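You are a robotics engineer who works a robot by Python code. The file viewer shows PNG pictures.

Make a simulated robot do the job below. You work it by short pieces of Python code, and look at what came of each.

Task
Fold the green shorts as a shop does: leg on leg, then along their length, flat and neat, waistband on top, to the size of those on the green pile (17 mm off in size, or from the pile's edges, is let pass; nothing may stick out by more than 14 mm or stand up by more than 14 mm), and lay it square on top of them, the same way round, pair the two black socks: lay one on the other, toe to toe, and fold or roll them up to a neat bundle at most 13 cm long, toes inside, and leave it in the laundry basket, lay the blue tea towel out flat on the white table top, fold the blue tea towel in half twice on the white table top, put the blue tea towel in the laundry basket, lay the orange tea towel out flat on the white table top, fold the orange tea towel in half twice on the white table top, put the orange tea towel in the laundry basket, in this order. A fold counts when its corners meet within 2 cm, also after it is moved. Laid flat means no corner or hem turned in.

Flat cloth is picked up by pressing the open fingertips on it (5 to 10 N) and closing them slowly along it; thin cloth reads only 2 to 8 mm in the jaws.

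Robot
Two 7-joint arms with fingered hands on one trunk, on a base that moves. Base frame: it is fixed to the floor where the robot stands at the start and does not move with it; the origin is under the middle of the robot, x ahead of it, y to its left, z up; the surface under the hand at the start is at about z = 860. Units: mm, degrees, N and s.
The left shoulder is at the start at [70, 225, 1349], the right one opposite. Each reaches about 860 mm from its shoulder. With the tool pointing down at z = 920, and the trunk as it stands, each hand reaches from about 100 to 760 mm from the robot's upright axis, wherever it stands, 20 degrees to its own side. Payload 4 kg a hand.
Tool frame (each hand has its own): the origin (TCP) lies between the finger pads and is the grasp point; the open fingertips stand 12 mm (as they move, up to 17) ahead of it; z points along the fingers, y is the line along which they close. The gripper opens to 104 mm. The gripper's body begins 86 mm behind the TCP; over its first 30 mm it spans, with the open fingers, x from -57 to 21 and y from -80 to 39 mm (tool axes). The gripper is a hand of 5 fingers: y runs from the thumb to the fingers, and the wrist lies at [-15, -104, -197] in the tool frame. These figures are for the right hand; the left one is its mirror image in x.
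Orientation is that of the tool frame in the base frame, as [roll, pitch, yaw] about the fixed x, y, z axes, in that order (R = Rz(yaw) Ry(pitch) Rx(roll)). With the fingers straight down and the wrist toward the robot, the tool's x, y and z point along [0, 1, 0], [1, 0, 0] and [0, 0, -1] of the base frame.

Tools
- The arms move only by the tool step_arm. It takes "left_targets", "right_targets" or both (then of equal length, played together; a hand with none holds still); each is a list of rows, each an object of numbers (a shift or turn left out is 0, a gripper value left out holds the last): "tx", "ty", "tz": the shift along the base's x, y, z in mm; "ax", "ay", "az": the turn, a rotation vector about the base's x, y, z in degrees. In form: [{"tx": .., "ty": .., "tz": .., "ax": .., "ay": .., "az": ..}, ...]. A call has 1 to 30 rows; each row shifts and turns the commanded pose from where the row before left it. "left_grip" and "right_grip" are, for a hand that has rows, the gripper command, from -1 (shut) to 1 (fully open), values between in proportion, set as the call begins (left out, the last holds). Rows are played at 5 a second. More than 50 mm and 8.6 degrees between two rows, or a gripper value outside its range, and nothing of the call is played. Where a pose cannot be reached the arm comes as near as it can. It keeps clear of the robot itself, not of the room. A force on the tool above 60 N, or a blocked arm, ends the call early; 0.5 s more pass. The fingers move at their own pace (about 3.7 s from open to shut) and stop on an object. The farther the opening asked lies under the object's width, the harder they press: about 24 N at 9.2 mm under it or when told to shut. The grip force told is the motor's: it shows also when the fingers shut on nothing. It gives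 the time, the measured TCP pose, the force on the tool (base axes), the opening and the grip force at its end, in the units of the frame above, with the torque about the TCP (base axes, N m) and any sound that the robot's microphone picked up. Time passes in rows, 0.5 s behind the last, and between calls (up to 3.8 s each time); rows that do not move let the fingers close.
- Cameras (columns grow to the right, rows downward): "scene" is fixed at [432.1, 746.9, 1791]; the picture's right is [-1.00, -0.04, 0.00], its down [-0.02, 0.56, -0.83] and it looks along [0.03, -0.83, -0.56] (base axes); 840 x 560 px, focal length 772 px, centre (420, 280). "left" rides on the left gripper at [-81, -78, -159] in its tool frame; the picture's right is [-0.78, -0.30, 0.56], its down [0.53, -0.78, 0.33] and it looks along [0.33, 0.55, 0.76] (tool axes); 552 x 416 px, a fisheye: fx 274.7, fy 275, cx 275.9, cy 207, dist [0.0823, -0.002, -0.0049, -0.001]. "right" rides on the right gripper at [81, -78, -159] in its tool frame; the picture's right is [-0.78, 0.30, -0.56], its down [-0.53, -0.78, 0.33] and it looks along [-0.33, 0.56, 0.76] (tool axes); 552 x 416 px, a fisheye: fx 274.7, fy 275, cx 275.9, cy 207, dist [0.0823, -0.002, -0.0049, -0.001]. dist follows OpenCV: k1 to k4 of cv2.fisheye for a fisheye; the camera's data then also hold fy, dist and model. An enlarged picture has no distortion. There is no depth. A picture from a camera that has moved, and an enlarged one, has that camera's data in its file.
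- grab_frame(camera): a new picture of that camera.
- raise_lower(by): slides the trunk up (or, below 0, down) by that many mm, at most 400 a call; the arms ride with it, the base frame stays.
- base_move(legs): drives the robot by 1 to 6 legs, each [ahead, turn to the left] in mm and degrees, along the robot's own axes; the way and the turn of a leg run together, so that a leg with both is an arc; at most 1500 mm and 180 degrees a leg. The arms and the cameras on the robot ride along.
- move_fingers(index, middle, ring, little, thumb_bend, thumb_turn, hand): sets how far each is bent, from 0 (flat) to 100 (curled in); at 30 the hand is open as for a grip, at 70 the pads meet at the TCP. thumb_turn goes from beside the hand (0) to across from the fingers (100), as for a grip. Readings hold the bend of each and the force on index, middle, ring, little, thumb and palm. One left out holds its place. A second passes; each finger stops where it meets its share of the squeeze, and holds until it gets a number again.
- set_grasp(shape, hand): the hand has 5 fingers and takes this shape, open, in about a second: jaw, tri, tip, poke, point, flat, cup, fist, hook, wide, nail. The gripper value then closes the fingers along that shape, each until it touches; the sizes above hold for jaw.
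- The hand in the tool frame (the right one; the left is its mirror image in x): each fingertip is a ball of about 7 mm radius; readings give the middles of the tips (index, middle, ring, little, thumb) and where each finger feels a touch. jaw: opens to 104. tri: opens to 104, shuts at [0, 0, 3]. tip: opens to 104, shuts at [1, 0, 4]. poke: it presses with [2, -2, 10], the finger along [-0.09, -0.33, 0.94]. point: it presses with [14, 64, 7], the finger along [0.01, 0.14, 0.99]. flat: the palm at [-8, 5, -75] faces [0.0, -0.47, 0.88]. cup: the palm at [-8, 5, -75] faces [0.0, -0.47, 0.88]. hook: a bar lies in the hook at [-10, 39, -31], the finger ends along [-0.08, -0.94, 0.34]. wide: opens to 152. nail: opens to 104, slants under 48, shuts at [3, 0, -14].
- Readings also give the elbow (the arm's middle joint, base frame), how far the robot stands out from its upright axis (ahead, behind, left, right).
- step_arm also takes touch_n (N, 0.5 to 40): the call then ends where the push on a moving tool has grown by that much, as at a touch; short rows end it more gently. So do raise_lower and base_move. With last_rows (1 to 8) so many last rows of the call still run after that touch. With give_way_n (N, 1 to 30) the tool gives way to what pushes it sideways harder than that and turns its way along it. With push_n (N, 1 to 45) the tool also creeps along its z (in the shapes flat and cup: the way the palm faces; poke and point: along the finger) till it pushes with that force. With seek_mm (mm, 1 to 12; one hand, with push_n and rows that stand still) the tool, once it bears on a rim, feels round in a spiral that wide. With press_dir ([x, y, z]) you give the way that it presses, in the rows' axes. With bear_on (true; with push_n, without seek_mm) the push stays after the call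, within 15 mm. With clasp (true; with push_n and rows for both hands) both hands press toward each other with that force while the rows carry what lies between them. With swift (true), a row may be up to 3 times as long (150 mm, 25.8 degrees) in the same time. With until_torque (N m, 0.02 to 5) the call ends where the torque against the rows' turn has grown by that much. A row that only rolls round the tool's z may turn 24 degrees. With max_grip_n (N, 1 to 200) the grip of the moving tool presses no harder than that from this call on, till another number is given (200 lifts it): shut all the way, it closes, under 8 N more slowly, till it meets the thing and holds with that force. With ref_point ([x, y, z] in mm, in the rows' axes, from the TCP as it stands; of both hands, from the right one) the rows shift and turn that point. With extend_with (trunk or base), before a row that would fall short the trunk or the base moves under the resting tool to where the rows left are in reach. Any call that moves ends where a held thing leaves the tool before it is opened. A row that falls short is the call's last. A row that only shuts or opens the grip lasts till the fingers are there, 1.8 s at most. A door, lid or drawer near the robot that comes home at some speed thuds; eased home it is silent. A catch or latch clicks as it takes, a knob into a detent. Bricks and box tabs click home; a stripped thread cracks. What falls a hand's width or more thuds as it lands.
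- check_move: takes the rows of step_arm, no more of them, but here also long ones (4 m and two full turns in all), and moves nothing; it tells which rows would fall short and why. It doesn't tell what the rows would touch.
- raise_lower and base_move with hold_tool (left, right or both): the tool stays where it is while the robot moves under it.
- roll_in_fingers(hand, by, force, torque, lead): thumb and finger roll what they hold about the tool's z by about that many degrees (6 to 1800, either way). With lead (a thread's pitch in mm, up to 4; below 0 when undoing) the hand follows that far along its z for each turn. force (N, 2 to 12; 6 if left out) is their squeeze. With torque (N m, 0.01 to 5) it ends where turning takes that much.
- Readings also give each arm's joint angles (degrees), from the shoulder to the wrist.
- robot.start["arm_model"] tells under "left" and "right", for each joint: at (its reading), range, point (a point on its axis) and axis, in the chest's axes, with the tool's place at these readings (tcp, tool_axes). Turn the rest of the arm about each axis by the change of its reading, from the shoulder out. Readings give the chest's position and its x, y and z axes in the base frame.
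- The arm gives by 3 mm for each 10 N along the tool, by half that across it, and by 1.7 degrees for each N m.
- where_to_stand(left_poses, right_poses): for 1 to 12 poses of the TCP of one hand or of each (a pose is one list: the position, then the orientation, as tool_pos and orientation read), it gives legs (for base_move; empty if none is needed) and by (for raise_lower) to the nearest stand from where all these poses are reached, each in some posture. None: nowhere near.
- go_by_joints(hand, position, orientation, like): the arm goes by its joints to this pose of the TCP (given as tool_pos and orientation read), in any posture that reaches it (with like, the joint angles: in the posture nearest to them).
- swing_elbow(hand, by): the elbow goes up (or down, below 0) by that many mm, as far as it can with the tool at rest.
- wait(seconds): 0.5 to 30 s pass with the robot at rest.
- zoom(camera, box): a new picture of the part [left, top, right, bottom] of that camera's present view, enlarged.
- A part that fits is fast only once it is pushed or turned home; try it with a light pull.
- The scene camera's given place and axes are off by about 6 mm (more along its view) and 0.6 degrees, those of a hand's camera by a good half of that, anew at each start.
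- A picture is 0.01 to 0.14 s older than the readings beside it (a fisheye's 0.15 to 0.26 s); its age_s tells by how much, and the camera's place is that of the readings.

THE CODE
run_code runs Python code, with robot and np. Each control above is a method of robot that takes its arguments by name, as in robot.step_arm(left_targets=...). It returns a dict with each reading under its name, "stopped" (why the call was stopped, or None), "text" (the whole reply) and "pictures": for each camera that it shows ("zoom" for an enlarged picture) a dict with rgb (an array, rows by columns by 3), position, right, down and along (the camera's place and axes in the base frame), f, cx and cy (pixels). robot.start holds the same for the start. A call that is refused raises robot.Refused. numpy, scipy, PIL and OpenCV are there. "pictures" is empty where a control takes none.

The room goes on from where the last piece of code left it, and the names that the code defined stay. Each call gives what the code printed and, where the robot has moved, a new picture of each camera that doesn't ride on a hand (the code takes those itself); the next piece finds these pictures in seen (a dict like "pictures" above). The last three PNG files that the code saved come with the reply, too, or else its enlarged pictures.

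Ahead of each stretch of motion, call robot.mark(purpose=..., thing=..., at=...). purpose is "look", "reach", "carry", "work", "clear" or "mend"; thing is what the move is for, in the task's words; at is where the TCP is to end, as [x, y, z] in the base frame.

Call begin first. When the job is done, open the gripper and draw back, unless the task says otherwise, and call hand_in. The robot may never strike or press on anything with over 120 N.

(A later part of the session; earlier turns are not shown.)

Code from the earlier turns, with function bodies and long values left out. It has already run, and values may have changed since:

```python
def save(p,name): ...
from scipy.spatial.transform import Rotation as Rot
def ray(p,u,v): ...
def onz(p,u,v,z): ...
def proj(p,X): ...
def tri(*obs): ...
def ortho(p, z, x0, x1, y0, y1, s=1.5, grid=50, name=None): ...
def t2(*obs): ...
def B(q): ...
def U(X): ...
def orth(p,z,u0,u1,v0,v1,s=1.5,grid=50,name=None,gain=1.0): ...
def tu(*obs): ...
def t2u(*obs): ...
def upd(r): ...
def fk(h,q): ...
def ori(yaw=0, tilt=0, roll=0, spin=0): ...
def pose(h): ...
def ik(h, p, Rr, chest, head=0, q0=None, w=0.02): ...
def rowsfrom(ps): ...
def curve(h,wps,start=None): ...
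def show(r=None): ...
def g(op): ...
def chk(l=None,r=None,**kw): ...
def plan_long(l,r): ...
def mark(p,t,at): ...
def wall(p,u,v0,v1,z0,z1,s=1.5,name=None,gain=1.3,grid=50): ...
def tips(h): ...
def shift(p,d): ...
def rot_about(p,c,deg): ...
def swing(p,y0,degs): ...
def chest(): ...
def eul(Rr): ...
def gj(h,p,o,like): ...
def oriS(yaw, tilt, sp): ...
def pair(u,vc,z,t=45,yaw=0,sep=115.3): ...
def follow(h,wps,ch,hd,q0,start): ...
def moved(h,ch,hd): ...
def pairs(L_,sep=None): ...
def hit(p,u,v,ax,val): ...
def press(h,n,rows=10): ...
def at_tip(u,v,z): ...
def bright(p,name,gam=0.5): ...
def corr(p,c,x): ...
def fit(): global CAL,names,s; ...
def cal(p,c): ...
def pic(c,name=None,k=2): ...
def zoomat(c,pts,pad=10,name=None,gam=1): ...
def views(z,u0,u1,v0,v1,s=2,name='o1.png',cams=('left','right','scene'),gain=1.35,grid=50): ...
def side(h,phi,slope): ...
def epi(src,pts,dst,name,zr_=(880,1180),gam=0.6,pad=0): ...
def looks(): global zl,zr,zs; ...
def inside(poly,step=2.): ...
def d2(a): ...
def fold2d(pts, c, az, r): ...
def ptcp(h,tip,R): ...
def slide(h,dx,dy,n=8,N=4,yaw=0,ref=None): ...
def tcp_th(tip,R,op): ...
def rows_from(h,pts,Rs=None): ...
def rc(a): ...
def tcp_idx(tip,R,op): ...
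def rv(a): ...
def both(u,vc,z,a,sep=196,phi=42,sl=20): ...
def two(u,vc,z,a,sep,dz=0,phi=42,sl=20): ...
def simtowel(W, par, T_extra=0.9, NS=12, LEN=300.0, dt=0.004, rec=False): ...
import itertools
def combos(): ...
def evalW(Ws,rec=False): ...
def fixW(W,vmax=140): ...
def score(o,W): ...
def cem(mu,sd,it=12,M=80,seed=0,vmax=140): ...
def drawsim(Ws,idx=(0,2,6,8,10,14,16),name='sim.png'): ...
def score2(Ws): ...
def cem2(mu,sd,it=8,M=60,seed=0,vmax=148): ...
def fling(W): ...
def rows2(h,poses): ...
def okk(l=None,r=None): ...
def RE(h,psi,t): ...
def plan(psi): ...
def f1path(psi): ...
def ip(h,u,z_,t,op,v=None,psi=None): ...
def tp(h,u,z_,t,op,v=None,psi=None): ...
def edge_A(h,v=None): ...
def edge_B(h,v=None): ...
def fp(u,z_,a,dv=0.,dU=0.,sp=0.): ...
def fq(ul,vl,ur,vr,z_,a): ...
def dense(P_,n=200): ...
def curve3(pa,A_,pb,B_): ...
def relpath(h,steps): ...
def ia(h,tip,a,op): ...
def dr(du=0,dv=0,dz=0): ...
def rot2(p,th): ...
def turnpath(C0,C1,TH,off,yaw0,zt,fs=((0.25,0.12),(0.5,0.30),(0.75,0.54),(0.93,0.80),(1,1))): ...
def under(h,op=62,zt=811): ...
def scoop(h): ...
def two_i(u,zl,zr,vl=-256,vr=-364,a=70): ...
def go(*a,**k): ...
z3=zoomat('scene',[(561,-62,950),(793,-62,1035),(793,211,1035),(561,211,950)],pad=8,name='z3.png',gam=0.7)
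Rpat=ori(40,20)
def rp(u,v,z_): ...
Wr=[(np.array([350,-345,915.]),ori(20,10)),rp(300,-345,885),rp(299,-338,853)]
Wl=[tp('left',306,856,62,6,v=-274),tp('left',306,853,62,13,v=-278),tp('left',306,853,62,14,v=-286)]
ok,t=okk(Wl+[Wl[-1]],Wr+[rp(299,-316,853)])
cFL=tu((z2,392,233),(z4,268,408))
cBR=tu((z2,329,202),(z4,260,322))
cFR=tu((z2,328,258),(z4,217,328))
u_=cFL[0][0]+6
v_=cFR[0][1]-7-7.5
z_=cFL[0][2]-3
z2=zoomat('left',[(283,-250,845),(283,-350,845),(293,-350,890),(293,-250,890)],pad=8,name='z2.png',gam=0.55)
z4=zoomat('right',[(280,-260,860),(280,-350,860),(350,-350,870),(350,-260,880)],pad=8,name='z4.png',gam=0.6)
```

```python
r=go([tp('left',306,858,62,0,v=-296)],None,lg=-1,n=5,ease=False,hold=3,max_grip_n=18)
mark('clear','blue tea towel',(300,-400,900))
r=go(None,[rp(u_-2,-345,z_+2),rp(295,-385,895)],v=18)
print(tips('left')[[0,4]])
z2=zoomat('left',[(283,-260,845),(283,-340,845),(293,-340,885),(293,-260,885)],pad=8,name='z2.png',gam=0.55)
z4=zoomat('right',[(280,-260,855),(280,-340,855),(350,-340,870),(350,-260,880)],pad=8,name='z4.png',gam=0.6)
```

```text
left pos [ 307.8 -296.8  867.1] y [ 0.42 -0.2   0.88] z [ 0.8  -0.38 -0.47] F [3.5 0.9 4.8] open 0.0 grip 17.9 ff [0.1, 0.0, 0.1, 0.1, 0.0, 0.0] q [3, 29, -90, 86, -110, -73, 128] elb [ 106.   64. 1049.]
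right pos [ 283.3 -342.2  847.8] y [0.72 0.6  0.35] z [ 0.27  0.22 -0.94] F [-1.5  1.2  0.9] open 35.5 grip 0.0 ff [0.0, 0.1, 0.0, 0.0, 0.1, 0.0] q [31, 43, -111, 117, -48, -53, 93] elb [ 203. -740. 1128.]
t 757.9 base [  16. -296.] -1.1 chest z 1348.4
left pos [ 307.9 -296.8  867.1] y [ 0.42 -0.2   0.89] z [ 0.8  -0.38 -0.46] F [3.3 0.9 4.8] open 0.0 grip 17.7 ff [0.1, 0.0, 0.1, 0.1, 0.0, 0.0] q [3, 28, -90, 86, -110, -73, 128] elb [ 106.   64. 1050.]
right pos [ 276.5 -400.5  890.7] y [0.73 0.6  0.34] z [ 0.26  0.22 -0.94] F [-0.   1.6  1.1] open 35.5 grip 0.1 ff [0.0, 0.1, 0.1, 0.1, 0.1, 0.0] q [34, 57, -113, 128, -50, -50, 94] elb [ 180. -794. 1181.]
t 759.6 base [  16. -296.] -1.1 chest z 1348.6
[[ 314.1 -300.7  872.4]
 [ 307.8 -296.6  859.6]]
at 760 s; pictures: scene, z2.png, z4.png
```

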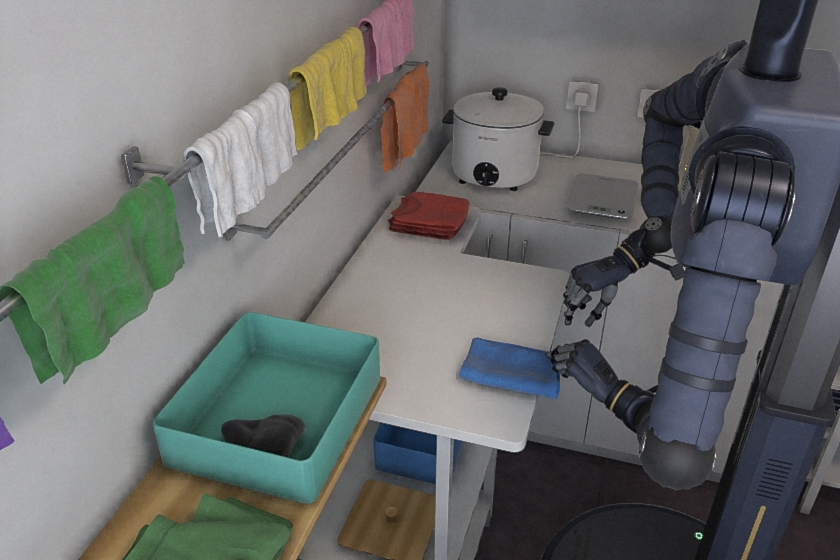

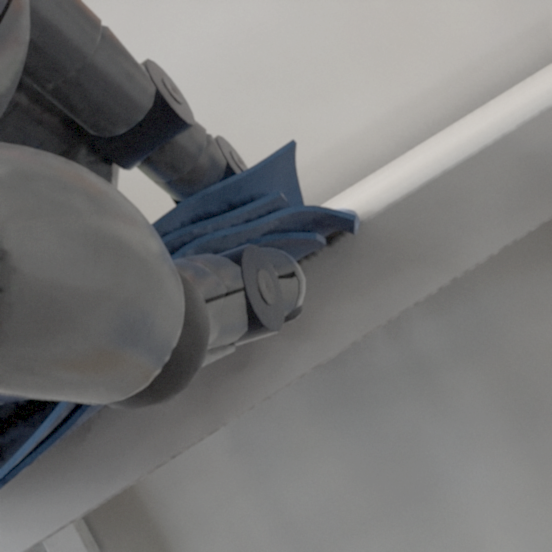

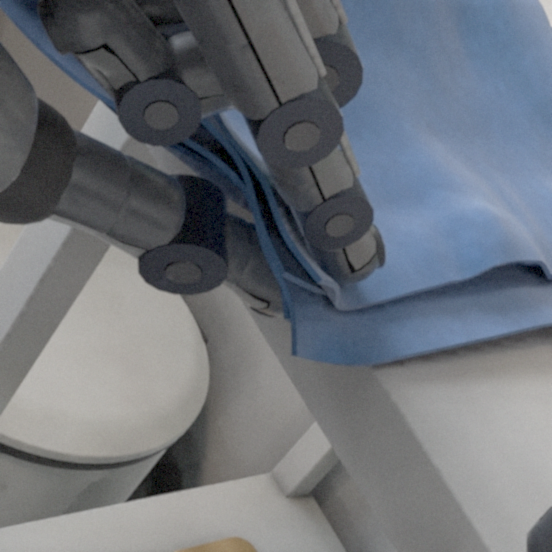

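```python
Cn=dict(BR=tu((z2,295,142),(z4,322,277)),FR=tu((z2,287,198),(z4,284,275)),FL=tu((z2,358,216),(z4,293,353)),BL=tu((z2,325,242),(z4,285,316)))
print(Cn)
for a_,b_ in itertools.combinations(Cn,2): d=Cn[a_][0]-Cn[b_][0]; print(a_,b_,round(np.linalg.norm(d[:2]),1),round(np.linalg.norm(d),1))
views(870,270,490,-350,-170,s=2.5,name='o1.png',cams=('right','scene'))
for uv in [(378,128),(655,182),(690,205),(205,368)]: print([hit(z3,*uv,2,z_).tolist() for z_ in (955,960)])
for uv in [(375,22),(718,92),(535,425),(117,315)]: print(hit(z3,*uv,2,1035))
```

```text
{'BR': (array([ 297.6, -316.6,  881.3]), [0.7, 0.7]), 'FR': (array([ 298.8, -309.1,  872.7]), [0.9, 0.9]), 'FL': (array([ 301.4, -319.9,  861.9]), [0.9, 0.9]), 'BL': (array([ 305.3, -311.1,  861.2]), [1.6, 1.6])}
BR FR 7.6 11.5
BR FL 5.0 20.0
BR BL 9.5 22.2
FR FL 11.1 15.5
FR BL 6.8 13.4
FL BL 9.6 9.7
[[793.0, -55.0, 955.0], [790.0, -50.0, 960.0]]
[[605.0, -60.0, 955.0], [603.0, -55.0, 960.0]]
[[577.0, -47.0, 955.0], [575.0, -42.0, 960.0]]
[[785.0, 163.0, 955.0], [781.0, 167.0, 960.0]]
[ 788.  -62. 1035.]
[ 562.  -62. 1035.]
[ 557.  211. 1035.]
[ 793.  208. 1035.]
at 760 s; pictures: o1.png
```

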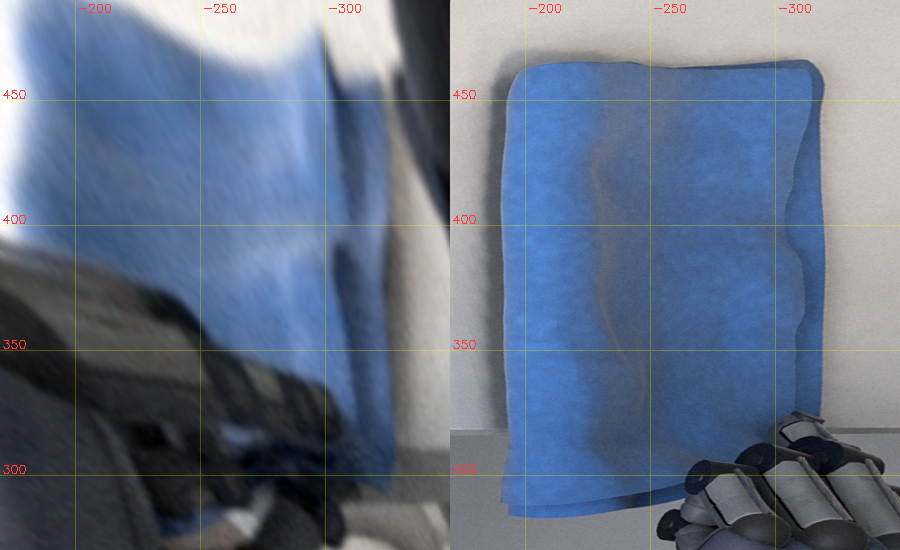

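```python
Rb=RE('left',25,62)
Wl=[(np.array([318,-295,895.]),rv(3)@Rb),(np.array([385,-260,1010.]),rv(15)@Rb),(np.array([450,-190,1130.]),rv(24)@Rb)]
nxt=[(np.array([540,-60,1225.]),rv(28)@Rb),(np.array([650,-5,1215.]),rv(28)@Rb),(np.array([700,0,1110.]),rv(30)@Rb),(np.array([635,-28,1003.]),rv(45)@Rb)]
Wr=[pose('right'),(np.array([330,-440,960.]),ori(45,35)),(np.array([380,-470,1030.]),ori(50,45))]
ok,t=okk(Wl+nxt,Wr+[Wr[-1]]*4); print(ok,t[:500] if not ok else '')
if ok:
    mark('carry','blue tea towel',(635,-28,1003))
    r=go(Wl,Wr,v=26)
    ps=pic('scene','s.png'); pl=pic('left','l.png'); pr=pic('right','r.png')
```

```text
False left hand would fall short: row 8, 9, 10 (row 8: joint 4 at its end (1 is at the shoulder); short by 28.0 mm and 2.0 degrees; another posture of the arm reaches the last pose; with extend_with the robot looks for a place from which the rows are in reach)
left fingertips at the last pose, as now bent (base frame): [[611.0, -203.0, 1000.0], [600.0, -165.0, 1051.0], [606.0, -148.0, 1052.0], [610.0, -135.0, 1053.0], [599.0, -195.0, 997.0]]
right fingertips at the last pose, as now bent (base frame):
at 760 s; pictures: scene
```

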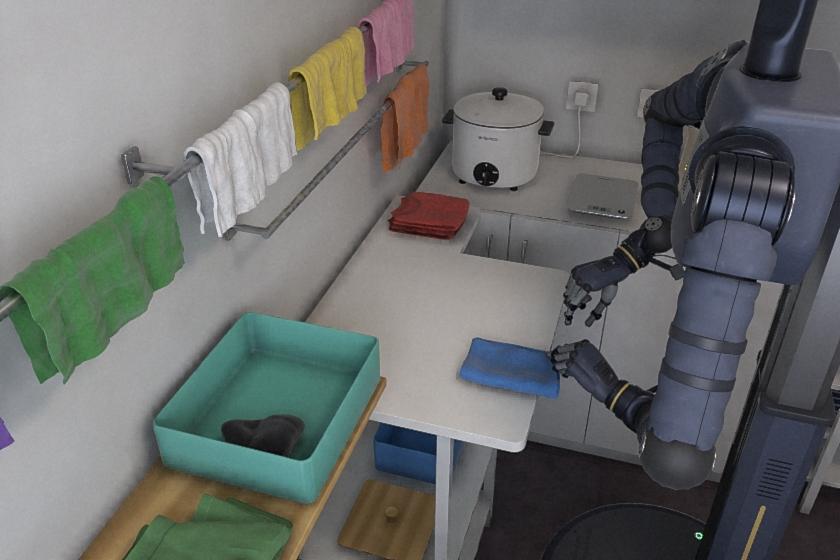

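```python
Wl=[(np.array([320,-296,893.]),rv(3)@Rb),(np.array([425,-275,1010.]),rv(16)@Rb),(np.array([545,-235,1140.]),rv(26)@Rb)]
nxt=[(np.array([590,-170,1228.]),rv(28)@Rb),(np.array([650,-5,1228.]),rv(28)@Rb),(np.array([700,0,1110.]),rv(30)@Rb),(np.array([635,-28,1003.]),rv(45)@Rb)]
Wr=[pose('right'),(np.array([330,-460,950.]),ori(45,35)),(np.array([420,-500,1010.]),ori(50,45))]
ok,t=okk(Wl+nxt,Wr+[Wr[-1]]*4); print(ok,t[:500] if not ok else '')
if ok:
    mark('carry','blue tea towel',(635,-28,1003))
    r=go(Wl,Wr,v=26)
    ps=pic('scene','s.png'); pl=pic('left','l.png'); pr=pic('right','r.png')
```

```text
True 
left pos [ 545.7 -234.7 1137.8] y [ 0.77 -0.2   0.61] z [ 0.51 -0.37 -0.77] F [0.8 1.2 2. ] open 0.0 grip 17.7 ff [0.0, 0.1, 0.0, 0.0, 0.0, 0.0] q [45, 50, -66, 129, -4, -51, 78] elb [ 259.  162. 1194.]
right pos [ 419.9 -499.6 1009.6] y [0.45 0.54 0.71] z [ 0.45  0.54 -0.71] F [0.4 2.3 3.1] open 35.5 grip 0.0 ff [0.1, 0.0, 0.0, 0.0, 0.0, 0.1] q [65, 76, -120, 115, -118, -36, 173] elb [ 160. -843. 1298.]
t 763.9 base [  16. -296.] -1.1 chest z 1348.6
at 765 s; pictures: scene, s.png, l.png, r.png
```

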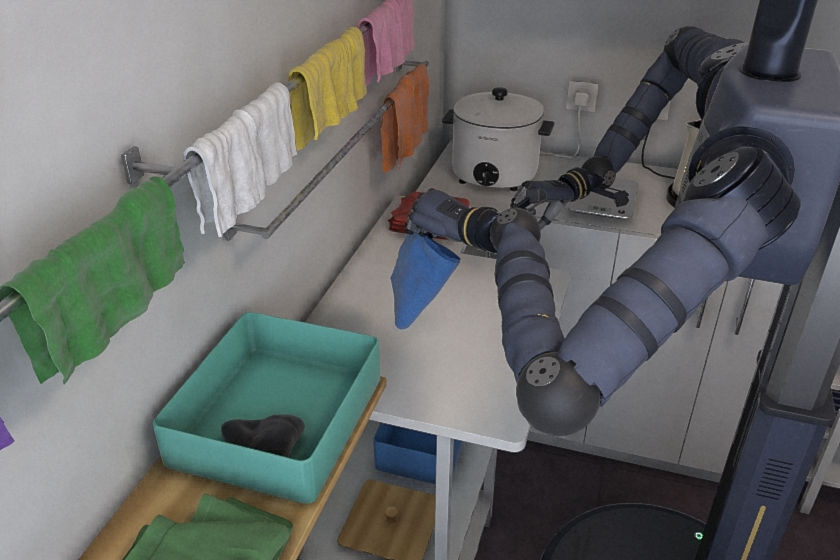

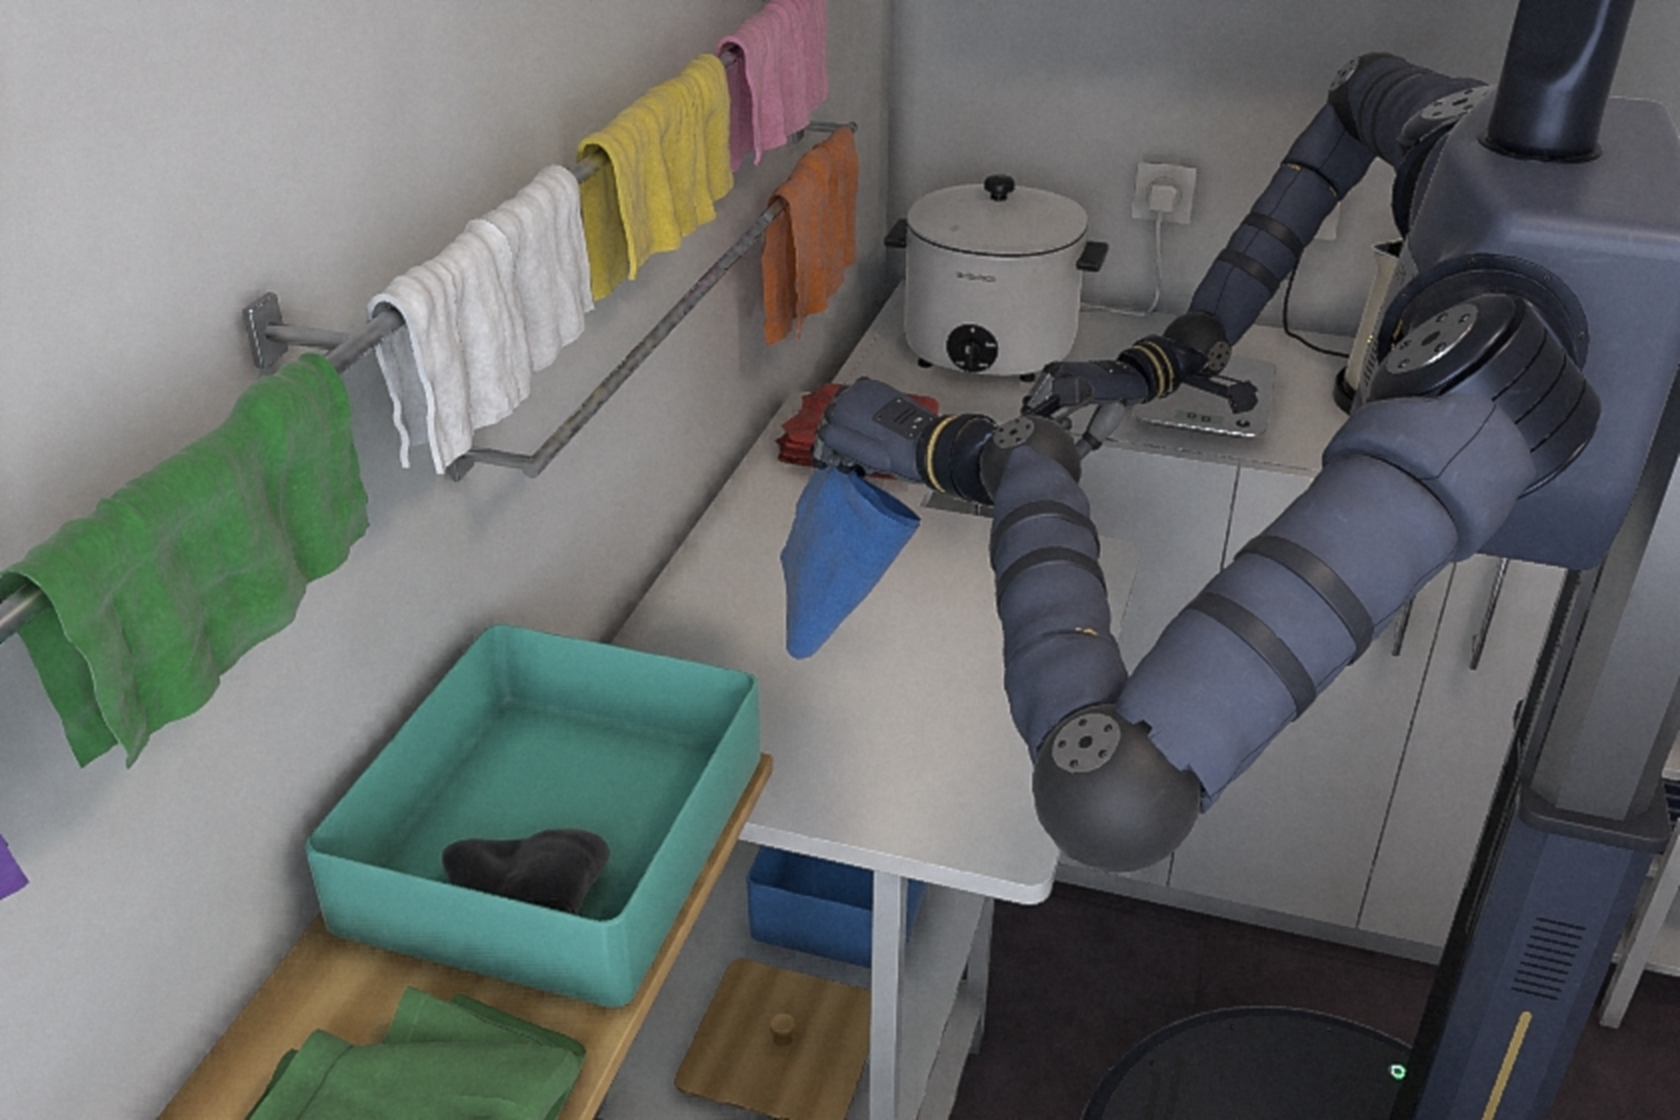

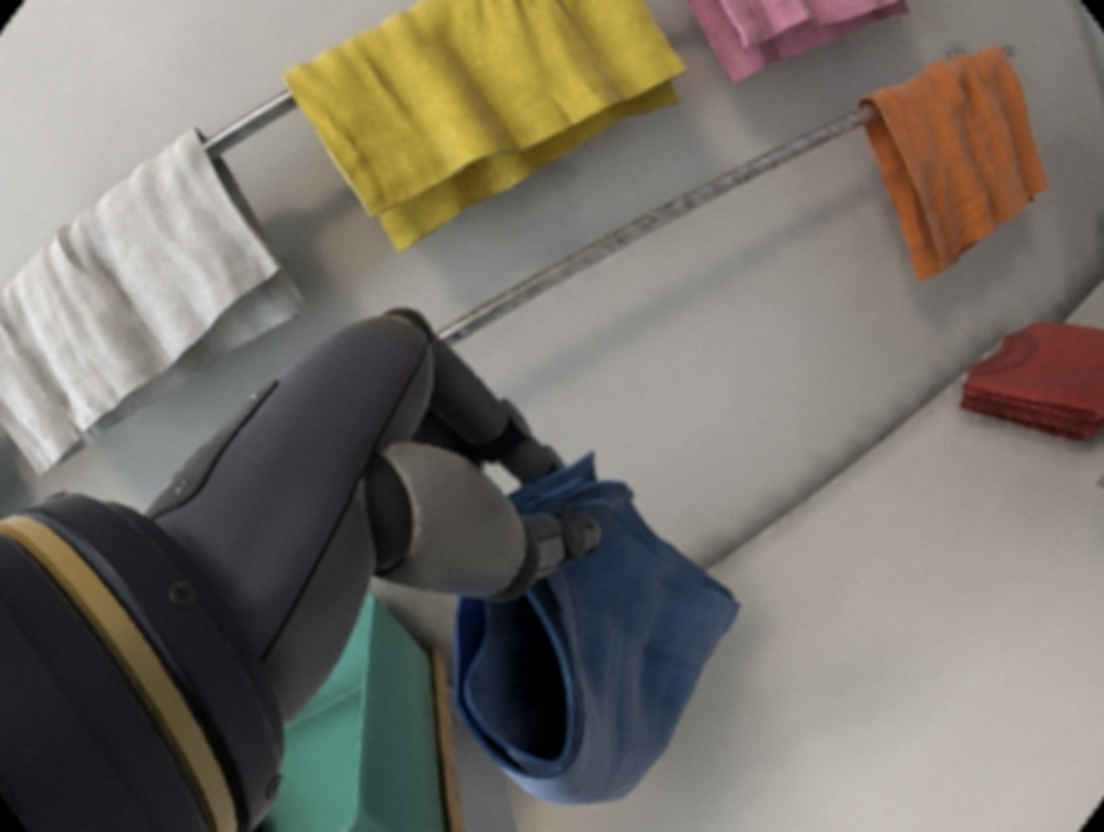

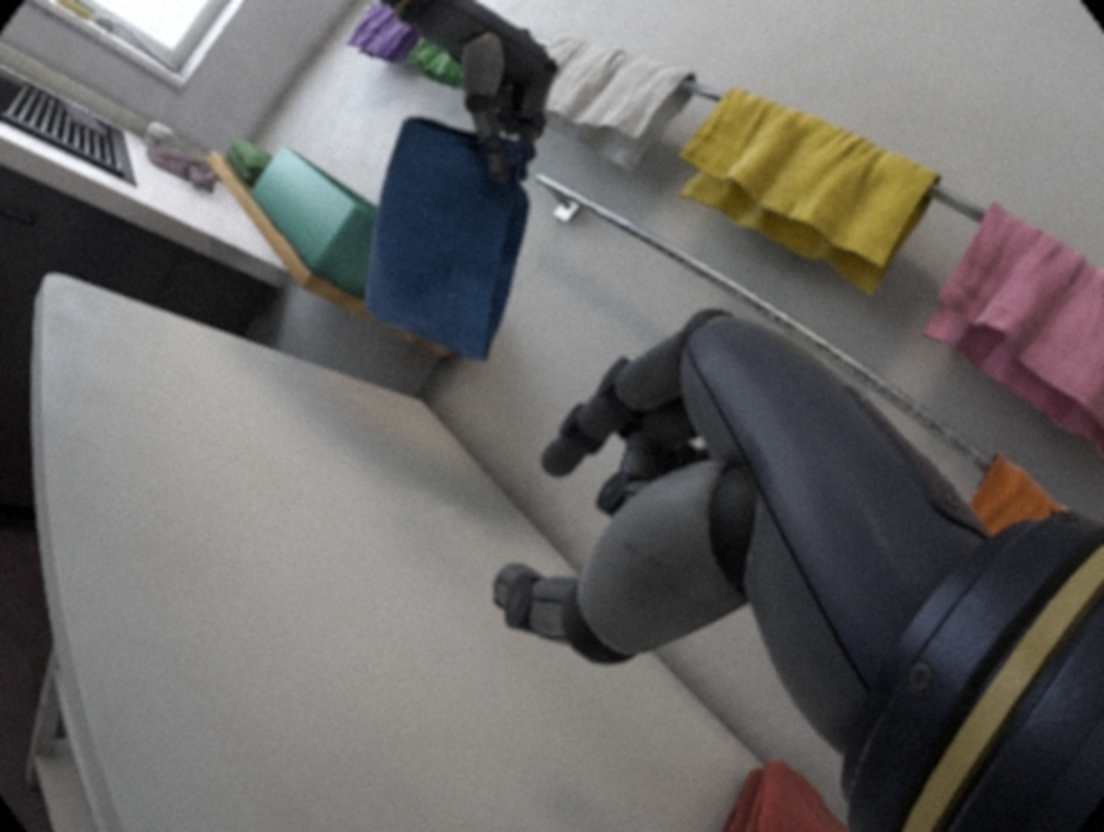

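```python
p0=pose('left')[0]
for n,o in dict(tube=((ps,917,521),(pr,410,120),(pl,520,775)),farL=((ps,797,657),(pr,368,303)),farR=((pr,487,360),(pl,739,605),(ps,781,556))).items():
    X,e=t2u(*o); print(n,X,e,'rel',(X-p0).round())
```

```text
tube [ 471.8 -192.3 1118.8] [1.9, 3.6, 3.0] rel [-74.  42. -19.]
farL [ 564.7 -167.9  973.9] [2.7, 2.7] rel [  19.   67. -164.]
farR [ 612.2 -287.2  995.8] [6.3, 10.8, 9.7] rel [  67.  -52. -142.]
at 765 s; pictures: none, as the robot has not moved
```

```python
import inspect
show()
pS=pic('scene','s.png',k=1.5); pL=pic('left','l.png'); pR=pic('right','r.png')
```

```text
left pos [ 545.7 -234.7 1137.8] y [ 0.77 -0.2   0.61] z [ 0.51 -0.37 -0.77] F [0.8 1.2 2. ] open 0.0 grip 17.7 ff [0.0, 0.1, 0.0, 0.0, 0.0, 0.0] q [45, 50, -66, 129, -4, -51, 78] elb [ 259.  162. 1194.]
right pos [ 419.9 -499.6 1009.6] y [0.45 0.54 0.71] z [ 0.45  0.54 -0.71] F [0.4 2.3 3.1] open 35.5 grip 0.0 ff [0.1, 0.0, 0.0, 0.0, 0.0, 0.1] q [65, 76, -120, 115, -118, -36, 173] elb [ 160. -843. 1298.]
t 763.9 base [  16. -296.] -1.1 chest z 1348.6
at 765 s; pictures: s.png, l.png, r.png
```

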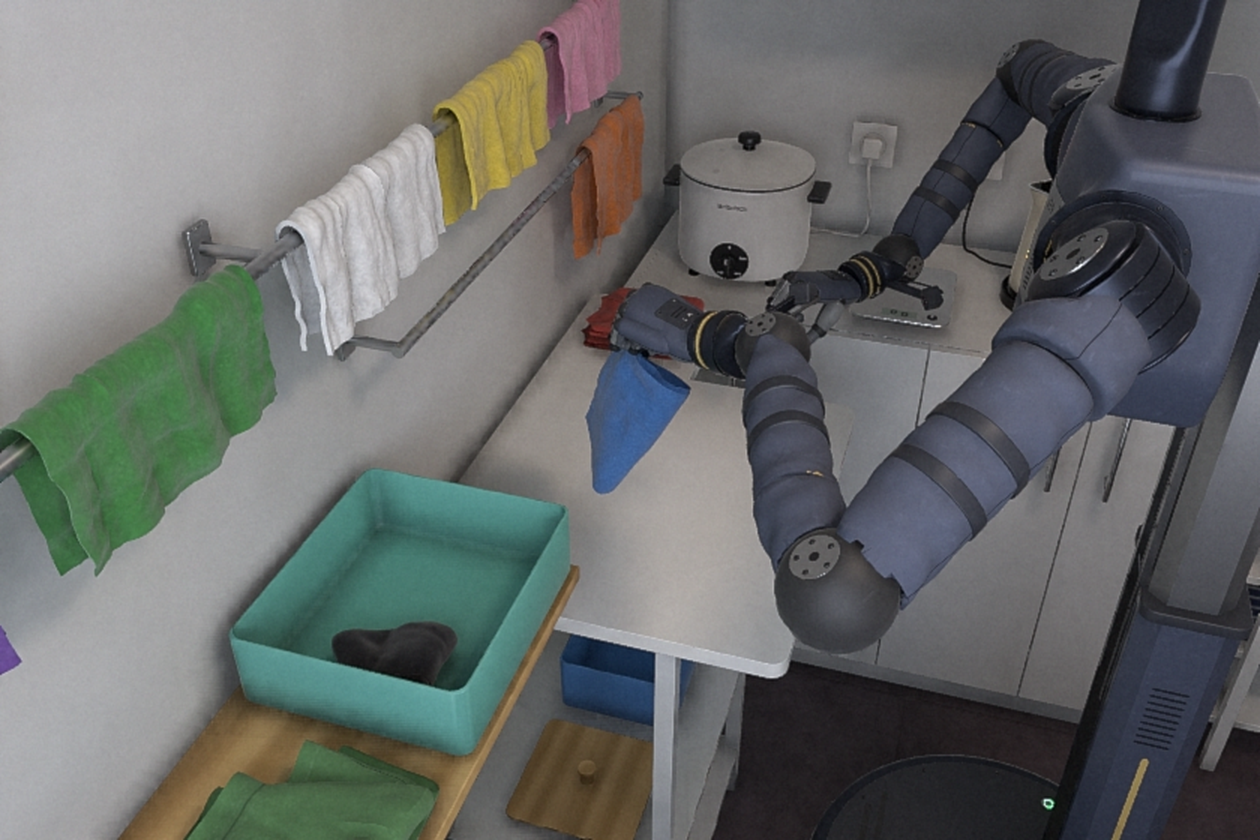

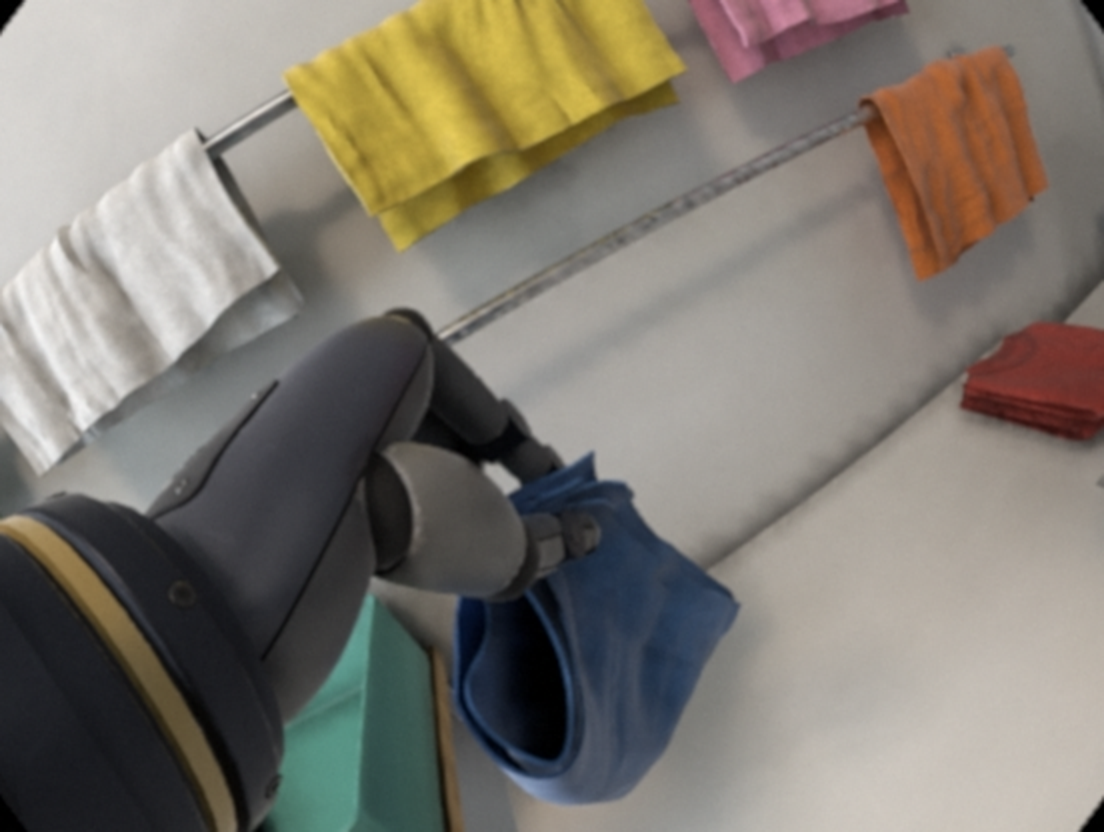

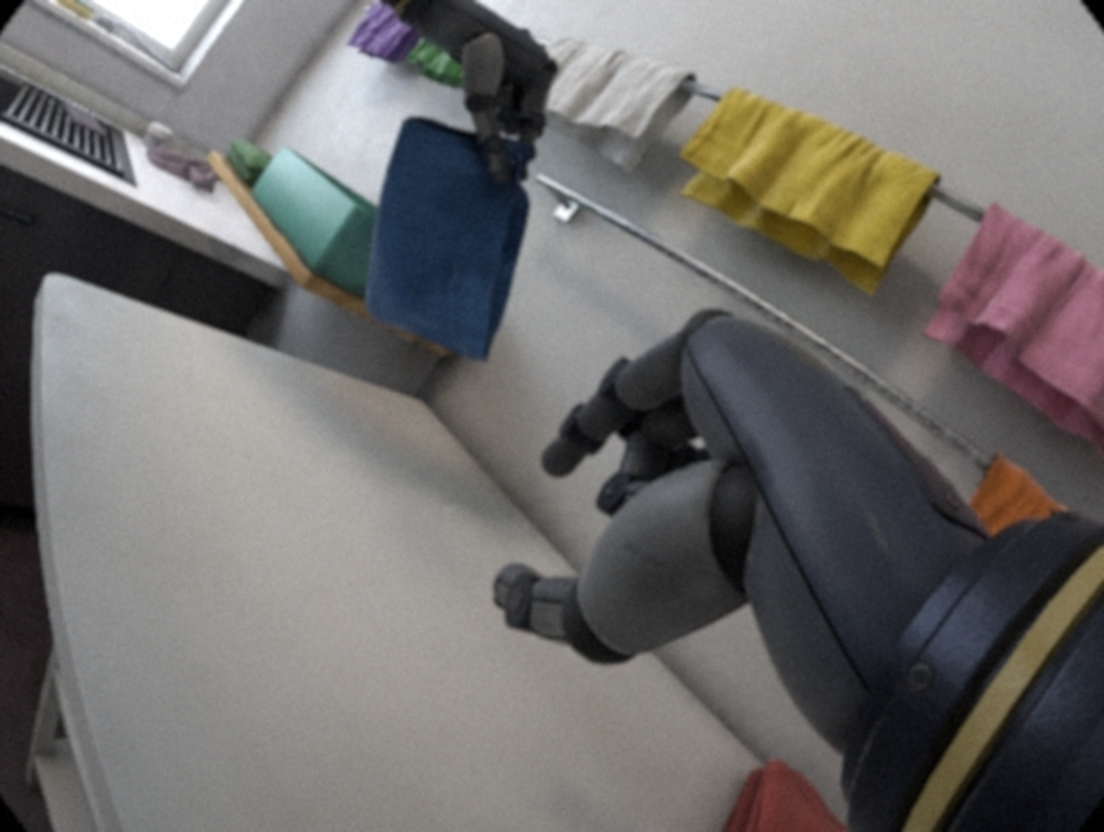

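```python
p0,R_=pose('left')
def T(*o): return tu(*o)
for nm,obs in dict(FLc=[(pS,603/1.5,491/1.5),(pR,368/2,310/2)],FRc=[(pS,586/1.5,415/1.5),(pR,487/2,358/2),(pL,738/2,603/2)],apex=[(pS,690/1.5,390/1.5),(pR,410/2,120/2)],tipc=[(pL,592/2,454/2),(pR,530/2,150/2)]).items():
    X,e=T(*obs); print(nm,X,(X-p0).round(),e)
print(R_.round(2)); print(tips('left'))
zoomat('scene',[[560,-70,1035],[800,-70,1035],[560,215,1035],[800,215,1035],[560,215,950]],10,'b.png')
zoomat('right',[p0+[-90,70,0],p0+[80,-70,-170],p0+[0,-50,30],p0+[0,80,-180]],10,'c.png',0.7);
```

```text
FLc [ 561.7 -177.6  970.3] [  16.   57. -168.] [2.5, 2.5]
FRc [ 611.7 -287.1  998. ] [  66.  -52. -140.] [9.9, 6.2, 10.6]
apex [ 470.1 -201.2 1116.6] [-76.  34. -21.] [0.9, 0.9]
tipc [ 537.2 -253.1 1154.1] [ -8. -18.  16.] [0.3, 0.3]
[[ 0.38  0.77  0.51]
 [ 0.91 -0.2  -0.37]
 [-0.18  0.61 -0.77]]
[[ 553.6 -239.1 1138.7]
 [ 516.6 -205.5 1180.2]
 [ 518.6 -186.9 1181.3]
 [ 519.1 -174.1 1181.8]
 [ 541.1 -233.6 1128.6]]
at 765 s; pictures: b.png, c.png
```

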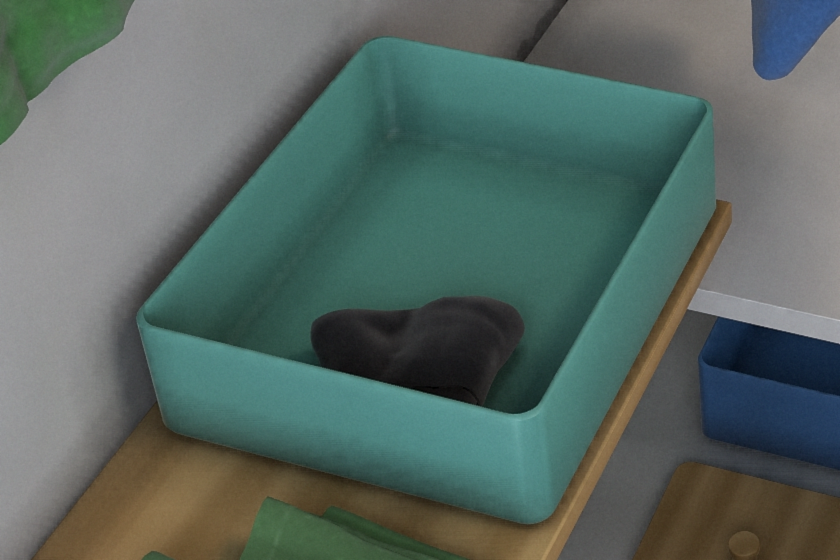

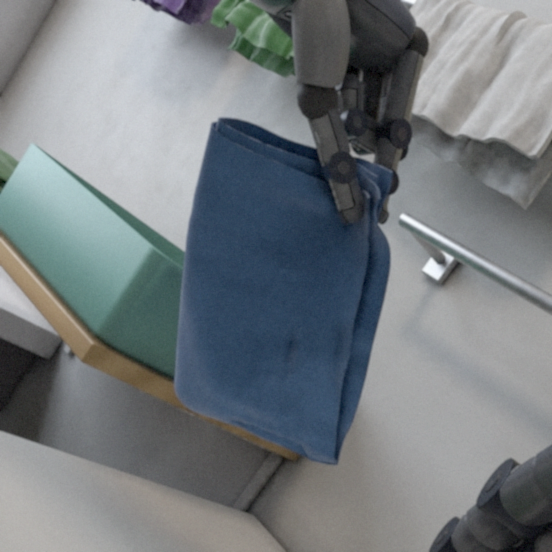

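```python
def rz(a): return Rot.from_euler('z',a,degrees=True).as_matrix()
def LP(u,v,z,a,d): return (np.array([u,v,z],float),rz(-d)@rv(a)@Rb)
carry=[LP(590,-165,1226,28,8),LP(645,-30,1228,27,18),LP(680,30,1205,26,24),LP(722,32,1142,26,24)]
lead=[LP(712,22,1100,29,20),LP(680,-2,1050,38,12),LP(645,-22,1010,48,4),LP(630,-26,992,54,0)]
print(okk(carry,None)); print(okk(carry+lead,None))
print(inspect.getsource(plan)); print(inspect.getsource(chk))
```

```text
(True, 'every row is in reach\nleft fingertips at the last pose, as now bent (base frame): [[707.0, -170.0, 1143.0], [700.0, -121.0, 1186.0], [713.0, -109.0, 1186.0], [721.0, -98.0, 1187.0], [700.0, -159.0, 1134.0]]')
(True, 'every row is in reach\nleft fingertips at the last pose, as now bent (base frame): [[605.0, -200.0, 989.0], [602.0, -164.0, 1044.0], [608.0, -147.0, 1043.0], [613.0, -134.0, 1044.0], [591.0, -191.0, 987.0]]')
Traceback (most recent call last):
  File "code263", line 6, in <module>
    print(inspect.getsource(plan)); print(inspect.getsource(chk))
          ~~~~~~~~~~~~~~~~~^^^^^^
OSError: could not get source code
at 765 s; pictures: scene
```

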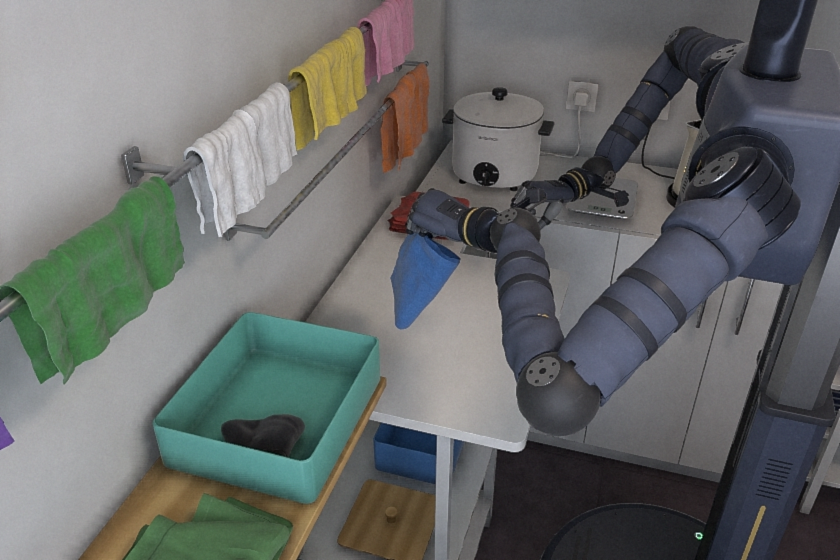

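```python
mark('carry','blue tea towel',[630,-26,992])
carry[-1]=LP(716,32,1148,26,24)
r=go(carry,None,v=28,w=5)
pS=pic('scene'); pL=pic('left','l.png'); pR=pic('right')
zoomat('scene',[[560,-70,1200],[800,-70,1200],[560,215,1035],[800,215,1035],[560,215,950]],10,'b.png')
zoomat('right',[[600,100,1180],[800,-70,1180],[600,100,950],[800,-70,950]],10,'c.png',0.7);
```

```text
left pos [ 714.9   31.4 1148.6] y [ 0.63 -0.5   0.6 ] z [ 0.31 -0.55 -0.78] F [ 0.9  1.5 -0.7] open 0.0 grip 18.1 ff [0.0, 0.0, 0.0, 0.1, 0.0, 0.0] q [60, 51, -52, 53, 139, -54, -69] elb [ 290.  167. 1249.]
right pos [ 419.6 -499.5 1009.6] y [0.45 0.54 0.71] z [ 0.45  0.54 -0.71] F [0.4 1.9 2.9] open 35.5 grip 0.1 ff [0.0, 0.2, 0.1, 0.0, 0.1, 0.0] q [65, 76, -120, 115, -118, -36, 173] elb [ 160. -843. 1298.]
t 769.2 base [  16. -296.] -1.1 chest z 1348.8
at 770 s; pictures: scene, l.png, b.png, c.png
```

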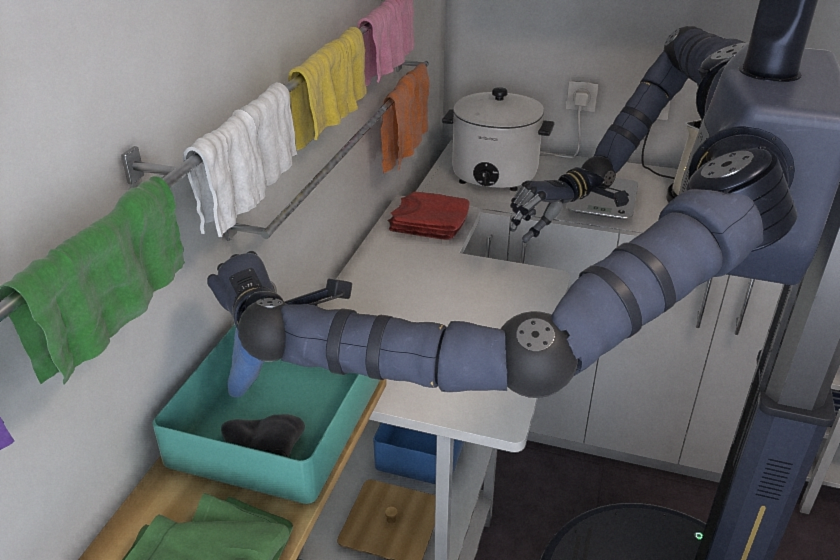

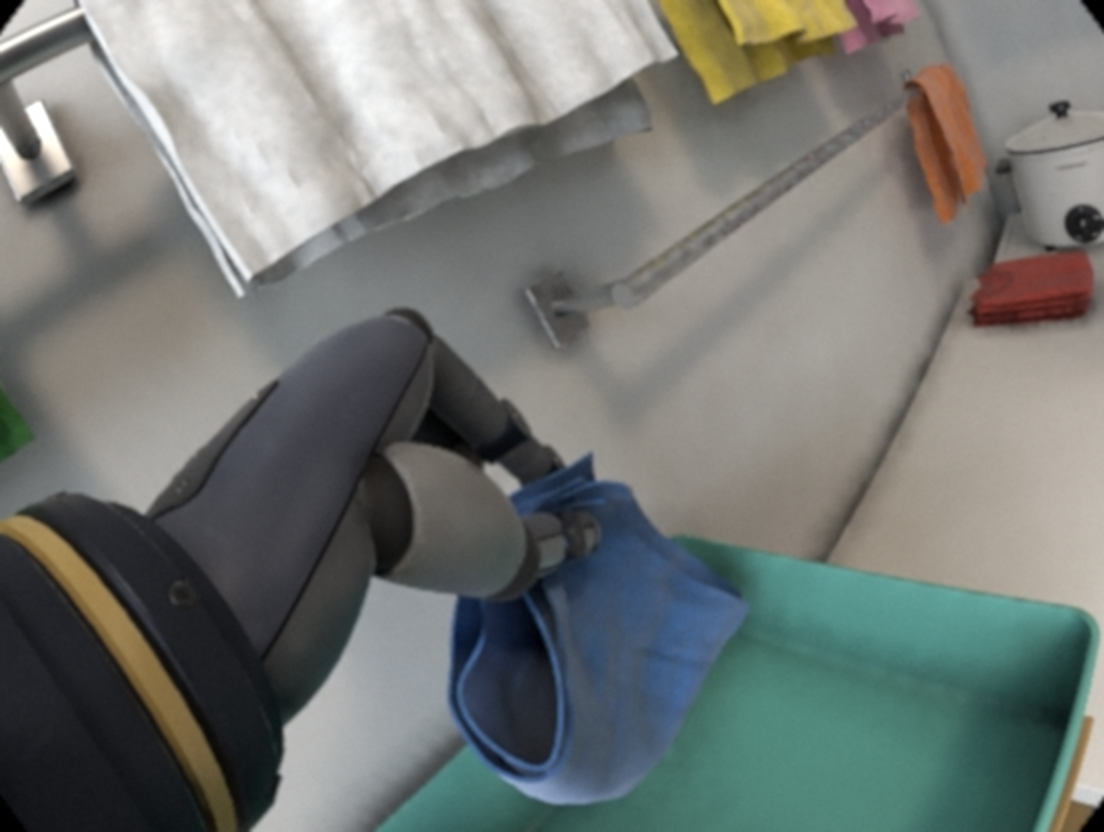

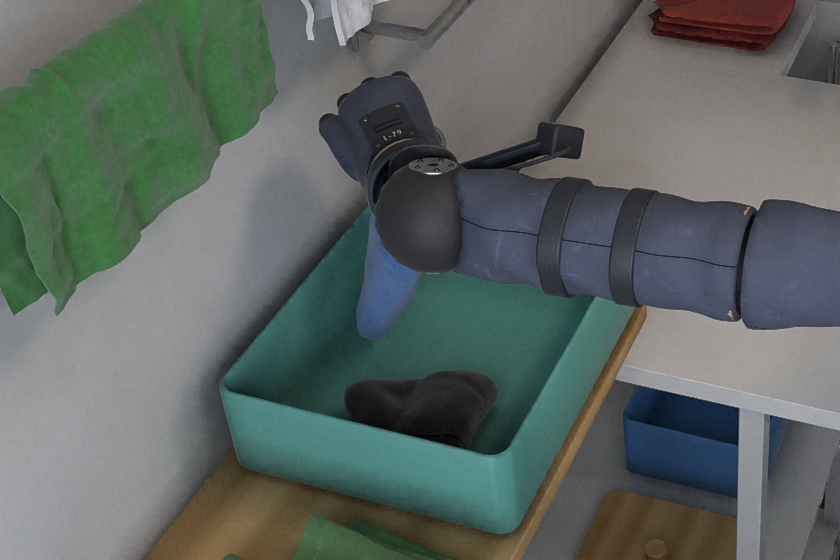

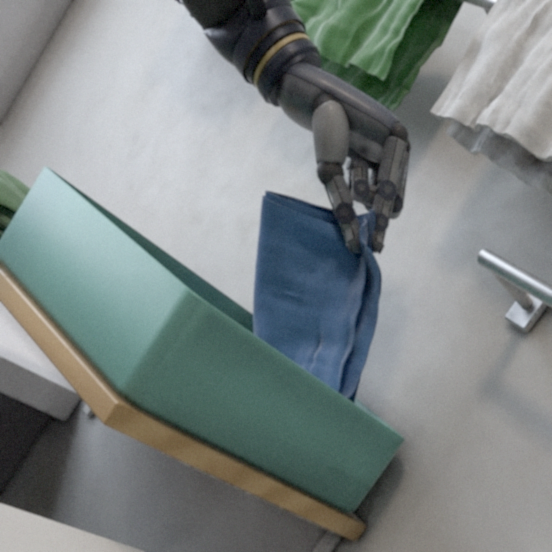

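```python
print('FL',hit(pS,237,396,2,981),'FR',hit(pL,747/2,606/2,2,1007))
# basket corners by left cam + scene
print('rim far right',hit(pL,678/2,537/2,2,1035),'rim near right',hit(pL,1092/2,612/2,2,1035))
print('floor far right',hit(pL,735/2,640/2,2,957),'floor near right',hit(pL,1050/2,725/2,2,957))
print(okk(lead,None))
```

```text
FL [745.  75. 981.] FR [ 736.  -43. 1007.]
rim far right [ 788.  -59. 1035.] rim near right [ 565.  -61. 1035.]
floor far right [765. -47. 957.] floor near right [574. -53. 957.]
(True, 'every row is in reach\nleft fingertips at the last pose, as now bent (base frame): [[605.0, -199.0, 989.0], [603.0, -163.0, 1043.0], [609.0, -146.0, 1043.0], [613.0, -134.0, 1044.0], [592.0, -192.0, 987.0]]')
at 770 s; pictures: scene
```

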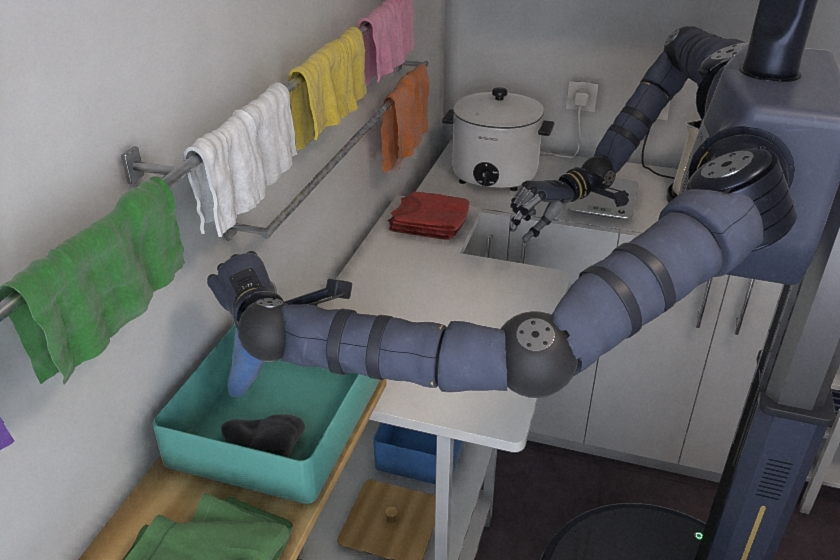

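```python
lead=[LP(736,30,1126,26,24),LP(732,2,1110,27,21),LP(700,-12,1094,32,15),LP(665,-20,1060,41,9),LP(640,-24,1022,50,3),LP(629,-25,995,55,0)]
ok,t=okk(lead,None); print(ok)
if ok:
    r=go(lead,None,v=14,w=4)
pS=pic('scene'); pL=pic('left','l.png'); pR=pic('right')
zoomat('scene',[[560,-70,1100],[800,-70,1100],[560,215,1035],[800,215,1035],[560,215,950]],10,'b.png');
```

```text
True
left pos [630.1 -25.7 994.9] y [ 0.97 -0.2   0.16] z [ 0.08 -0.37 -0.92] F [1.5 0.4 1.7] open 0.0 grip 18.2 ff [0.0, 0.0, 0.0, 0.1, 0.0, 0.0] q [74, 60, -102, 86, 96, -14, 12] elb [ 265.  198. 1295.]
right pos [ 419.8 -499.7 1009.5] y [0.45 0.54 0.71] z [ 0.45  0.54 -0.71] F [0.5 1.7 3. ] open 35.5 grip 0.1 ff [0.0, 0.0, 0.0, 0.0, 0.0, 0.1] q [65, 76, -120, 115, -118, -36, 173] elb [ 160. -843. 1298.]
t 774.0 base [  16. -296.] -1.1 chest z 1348.8
at 774 s; pictures: scene, l.png, b.png
```

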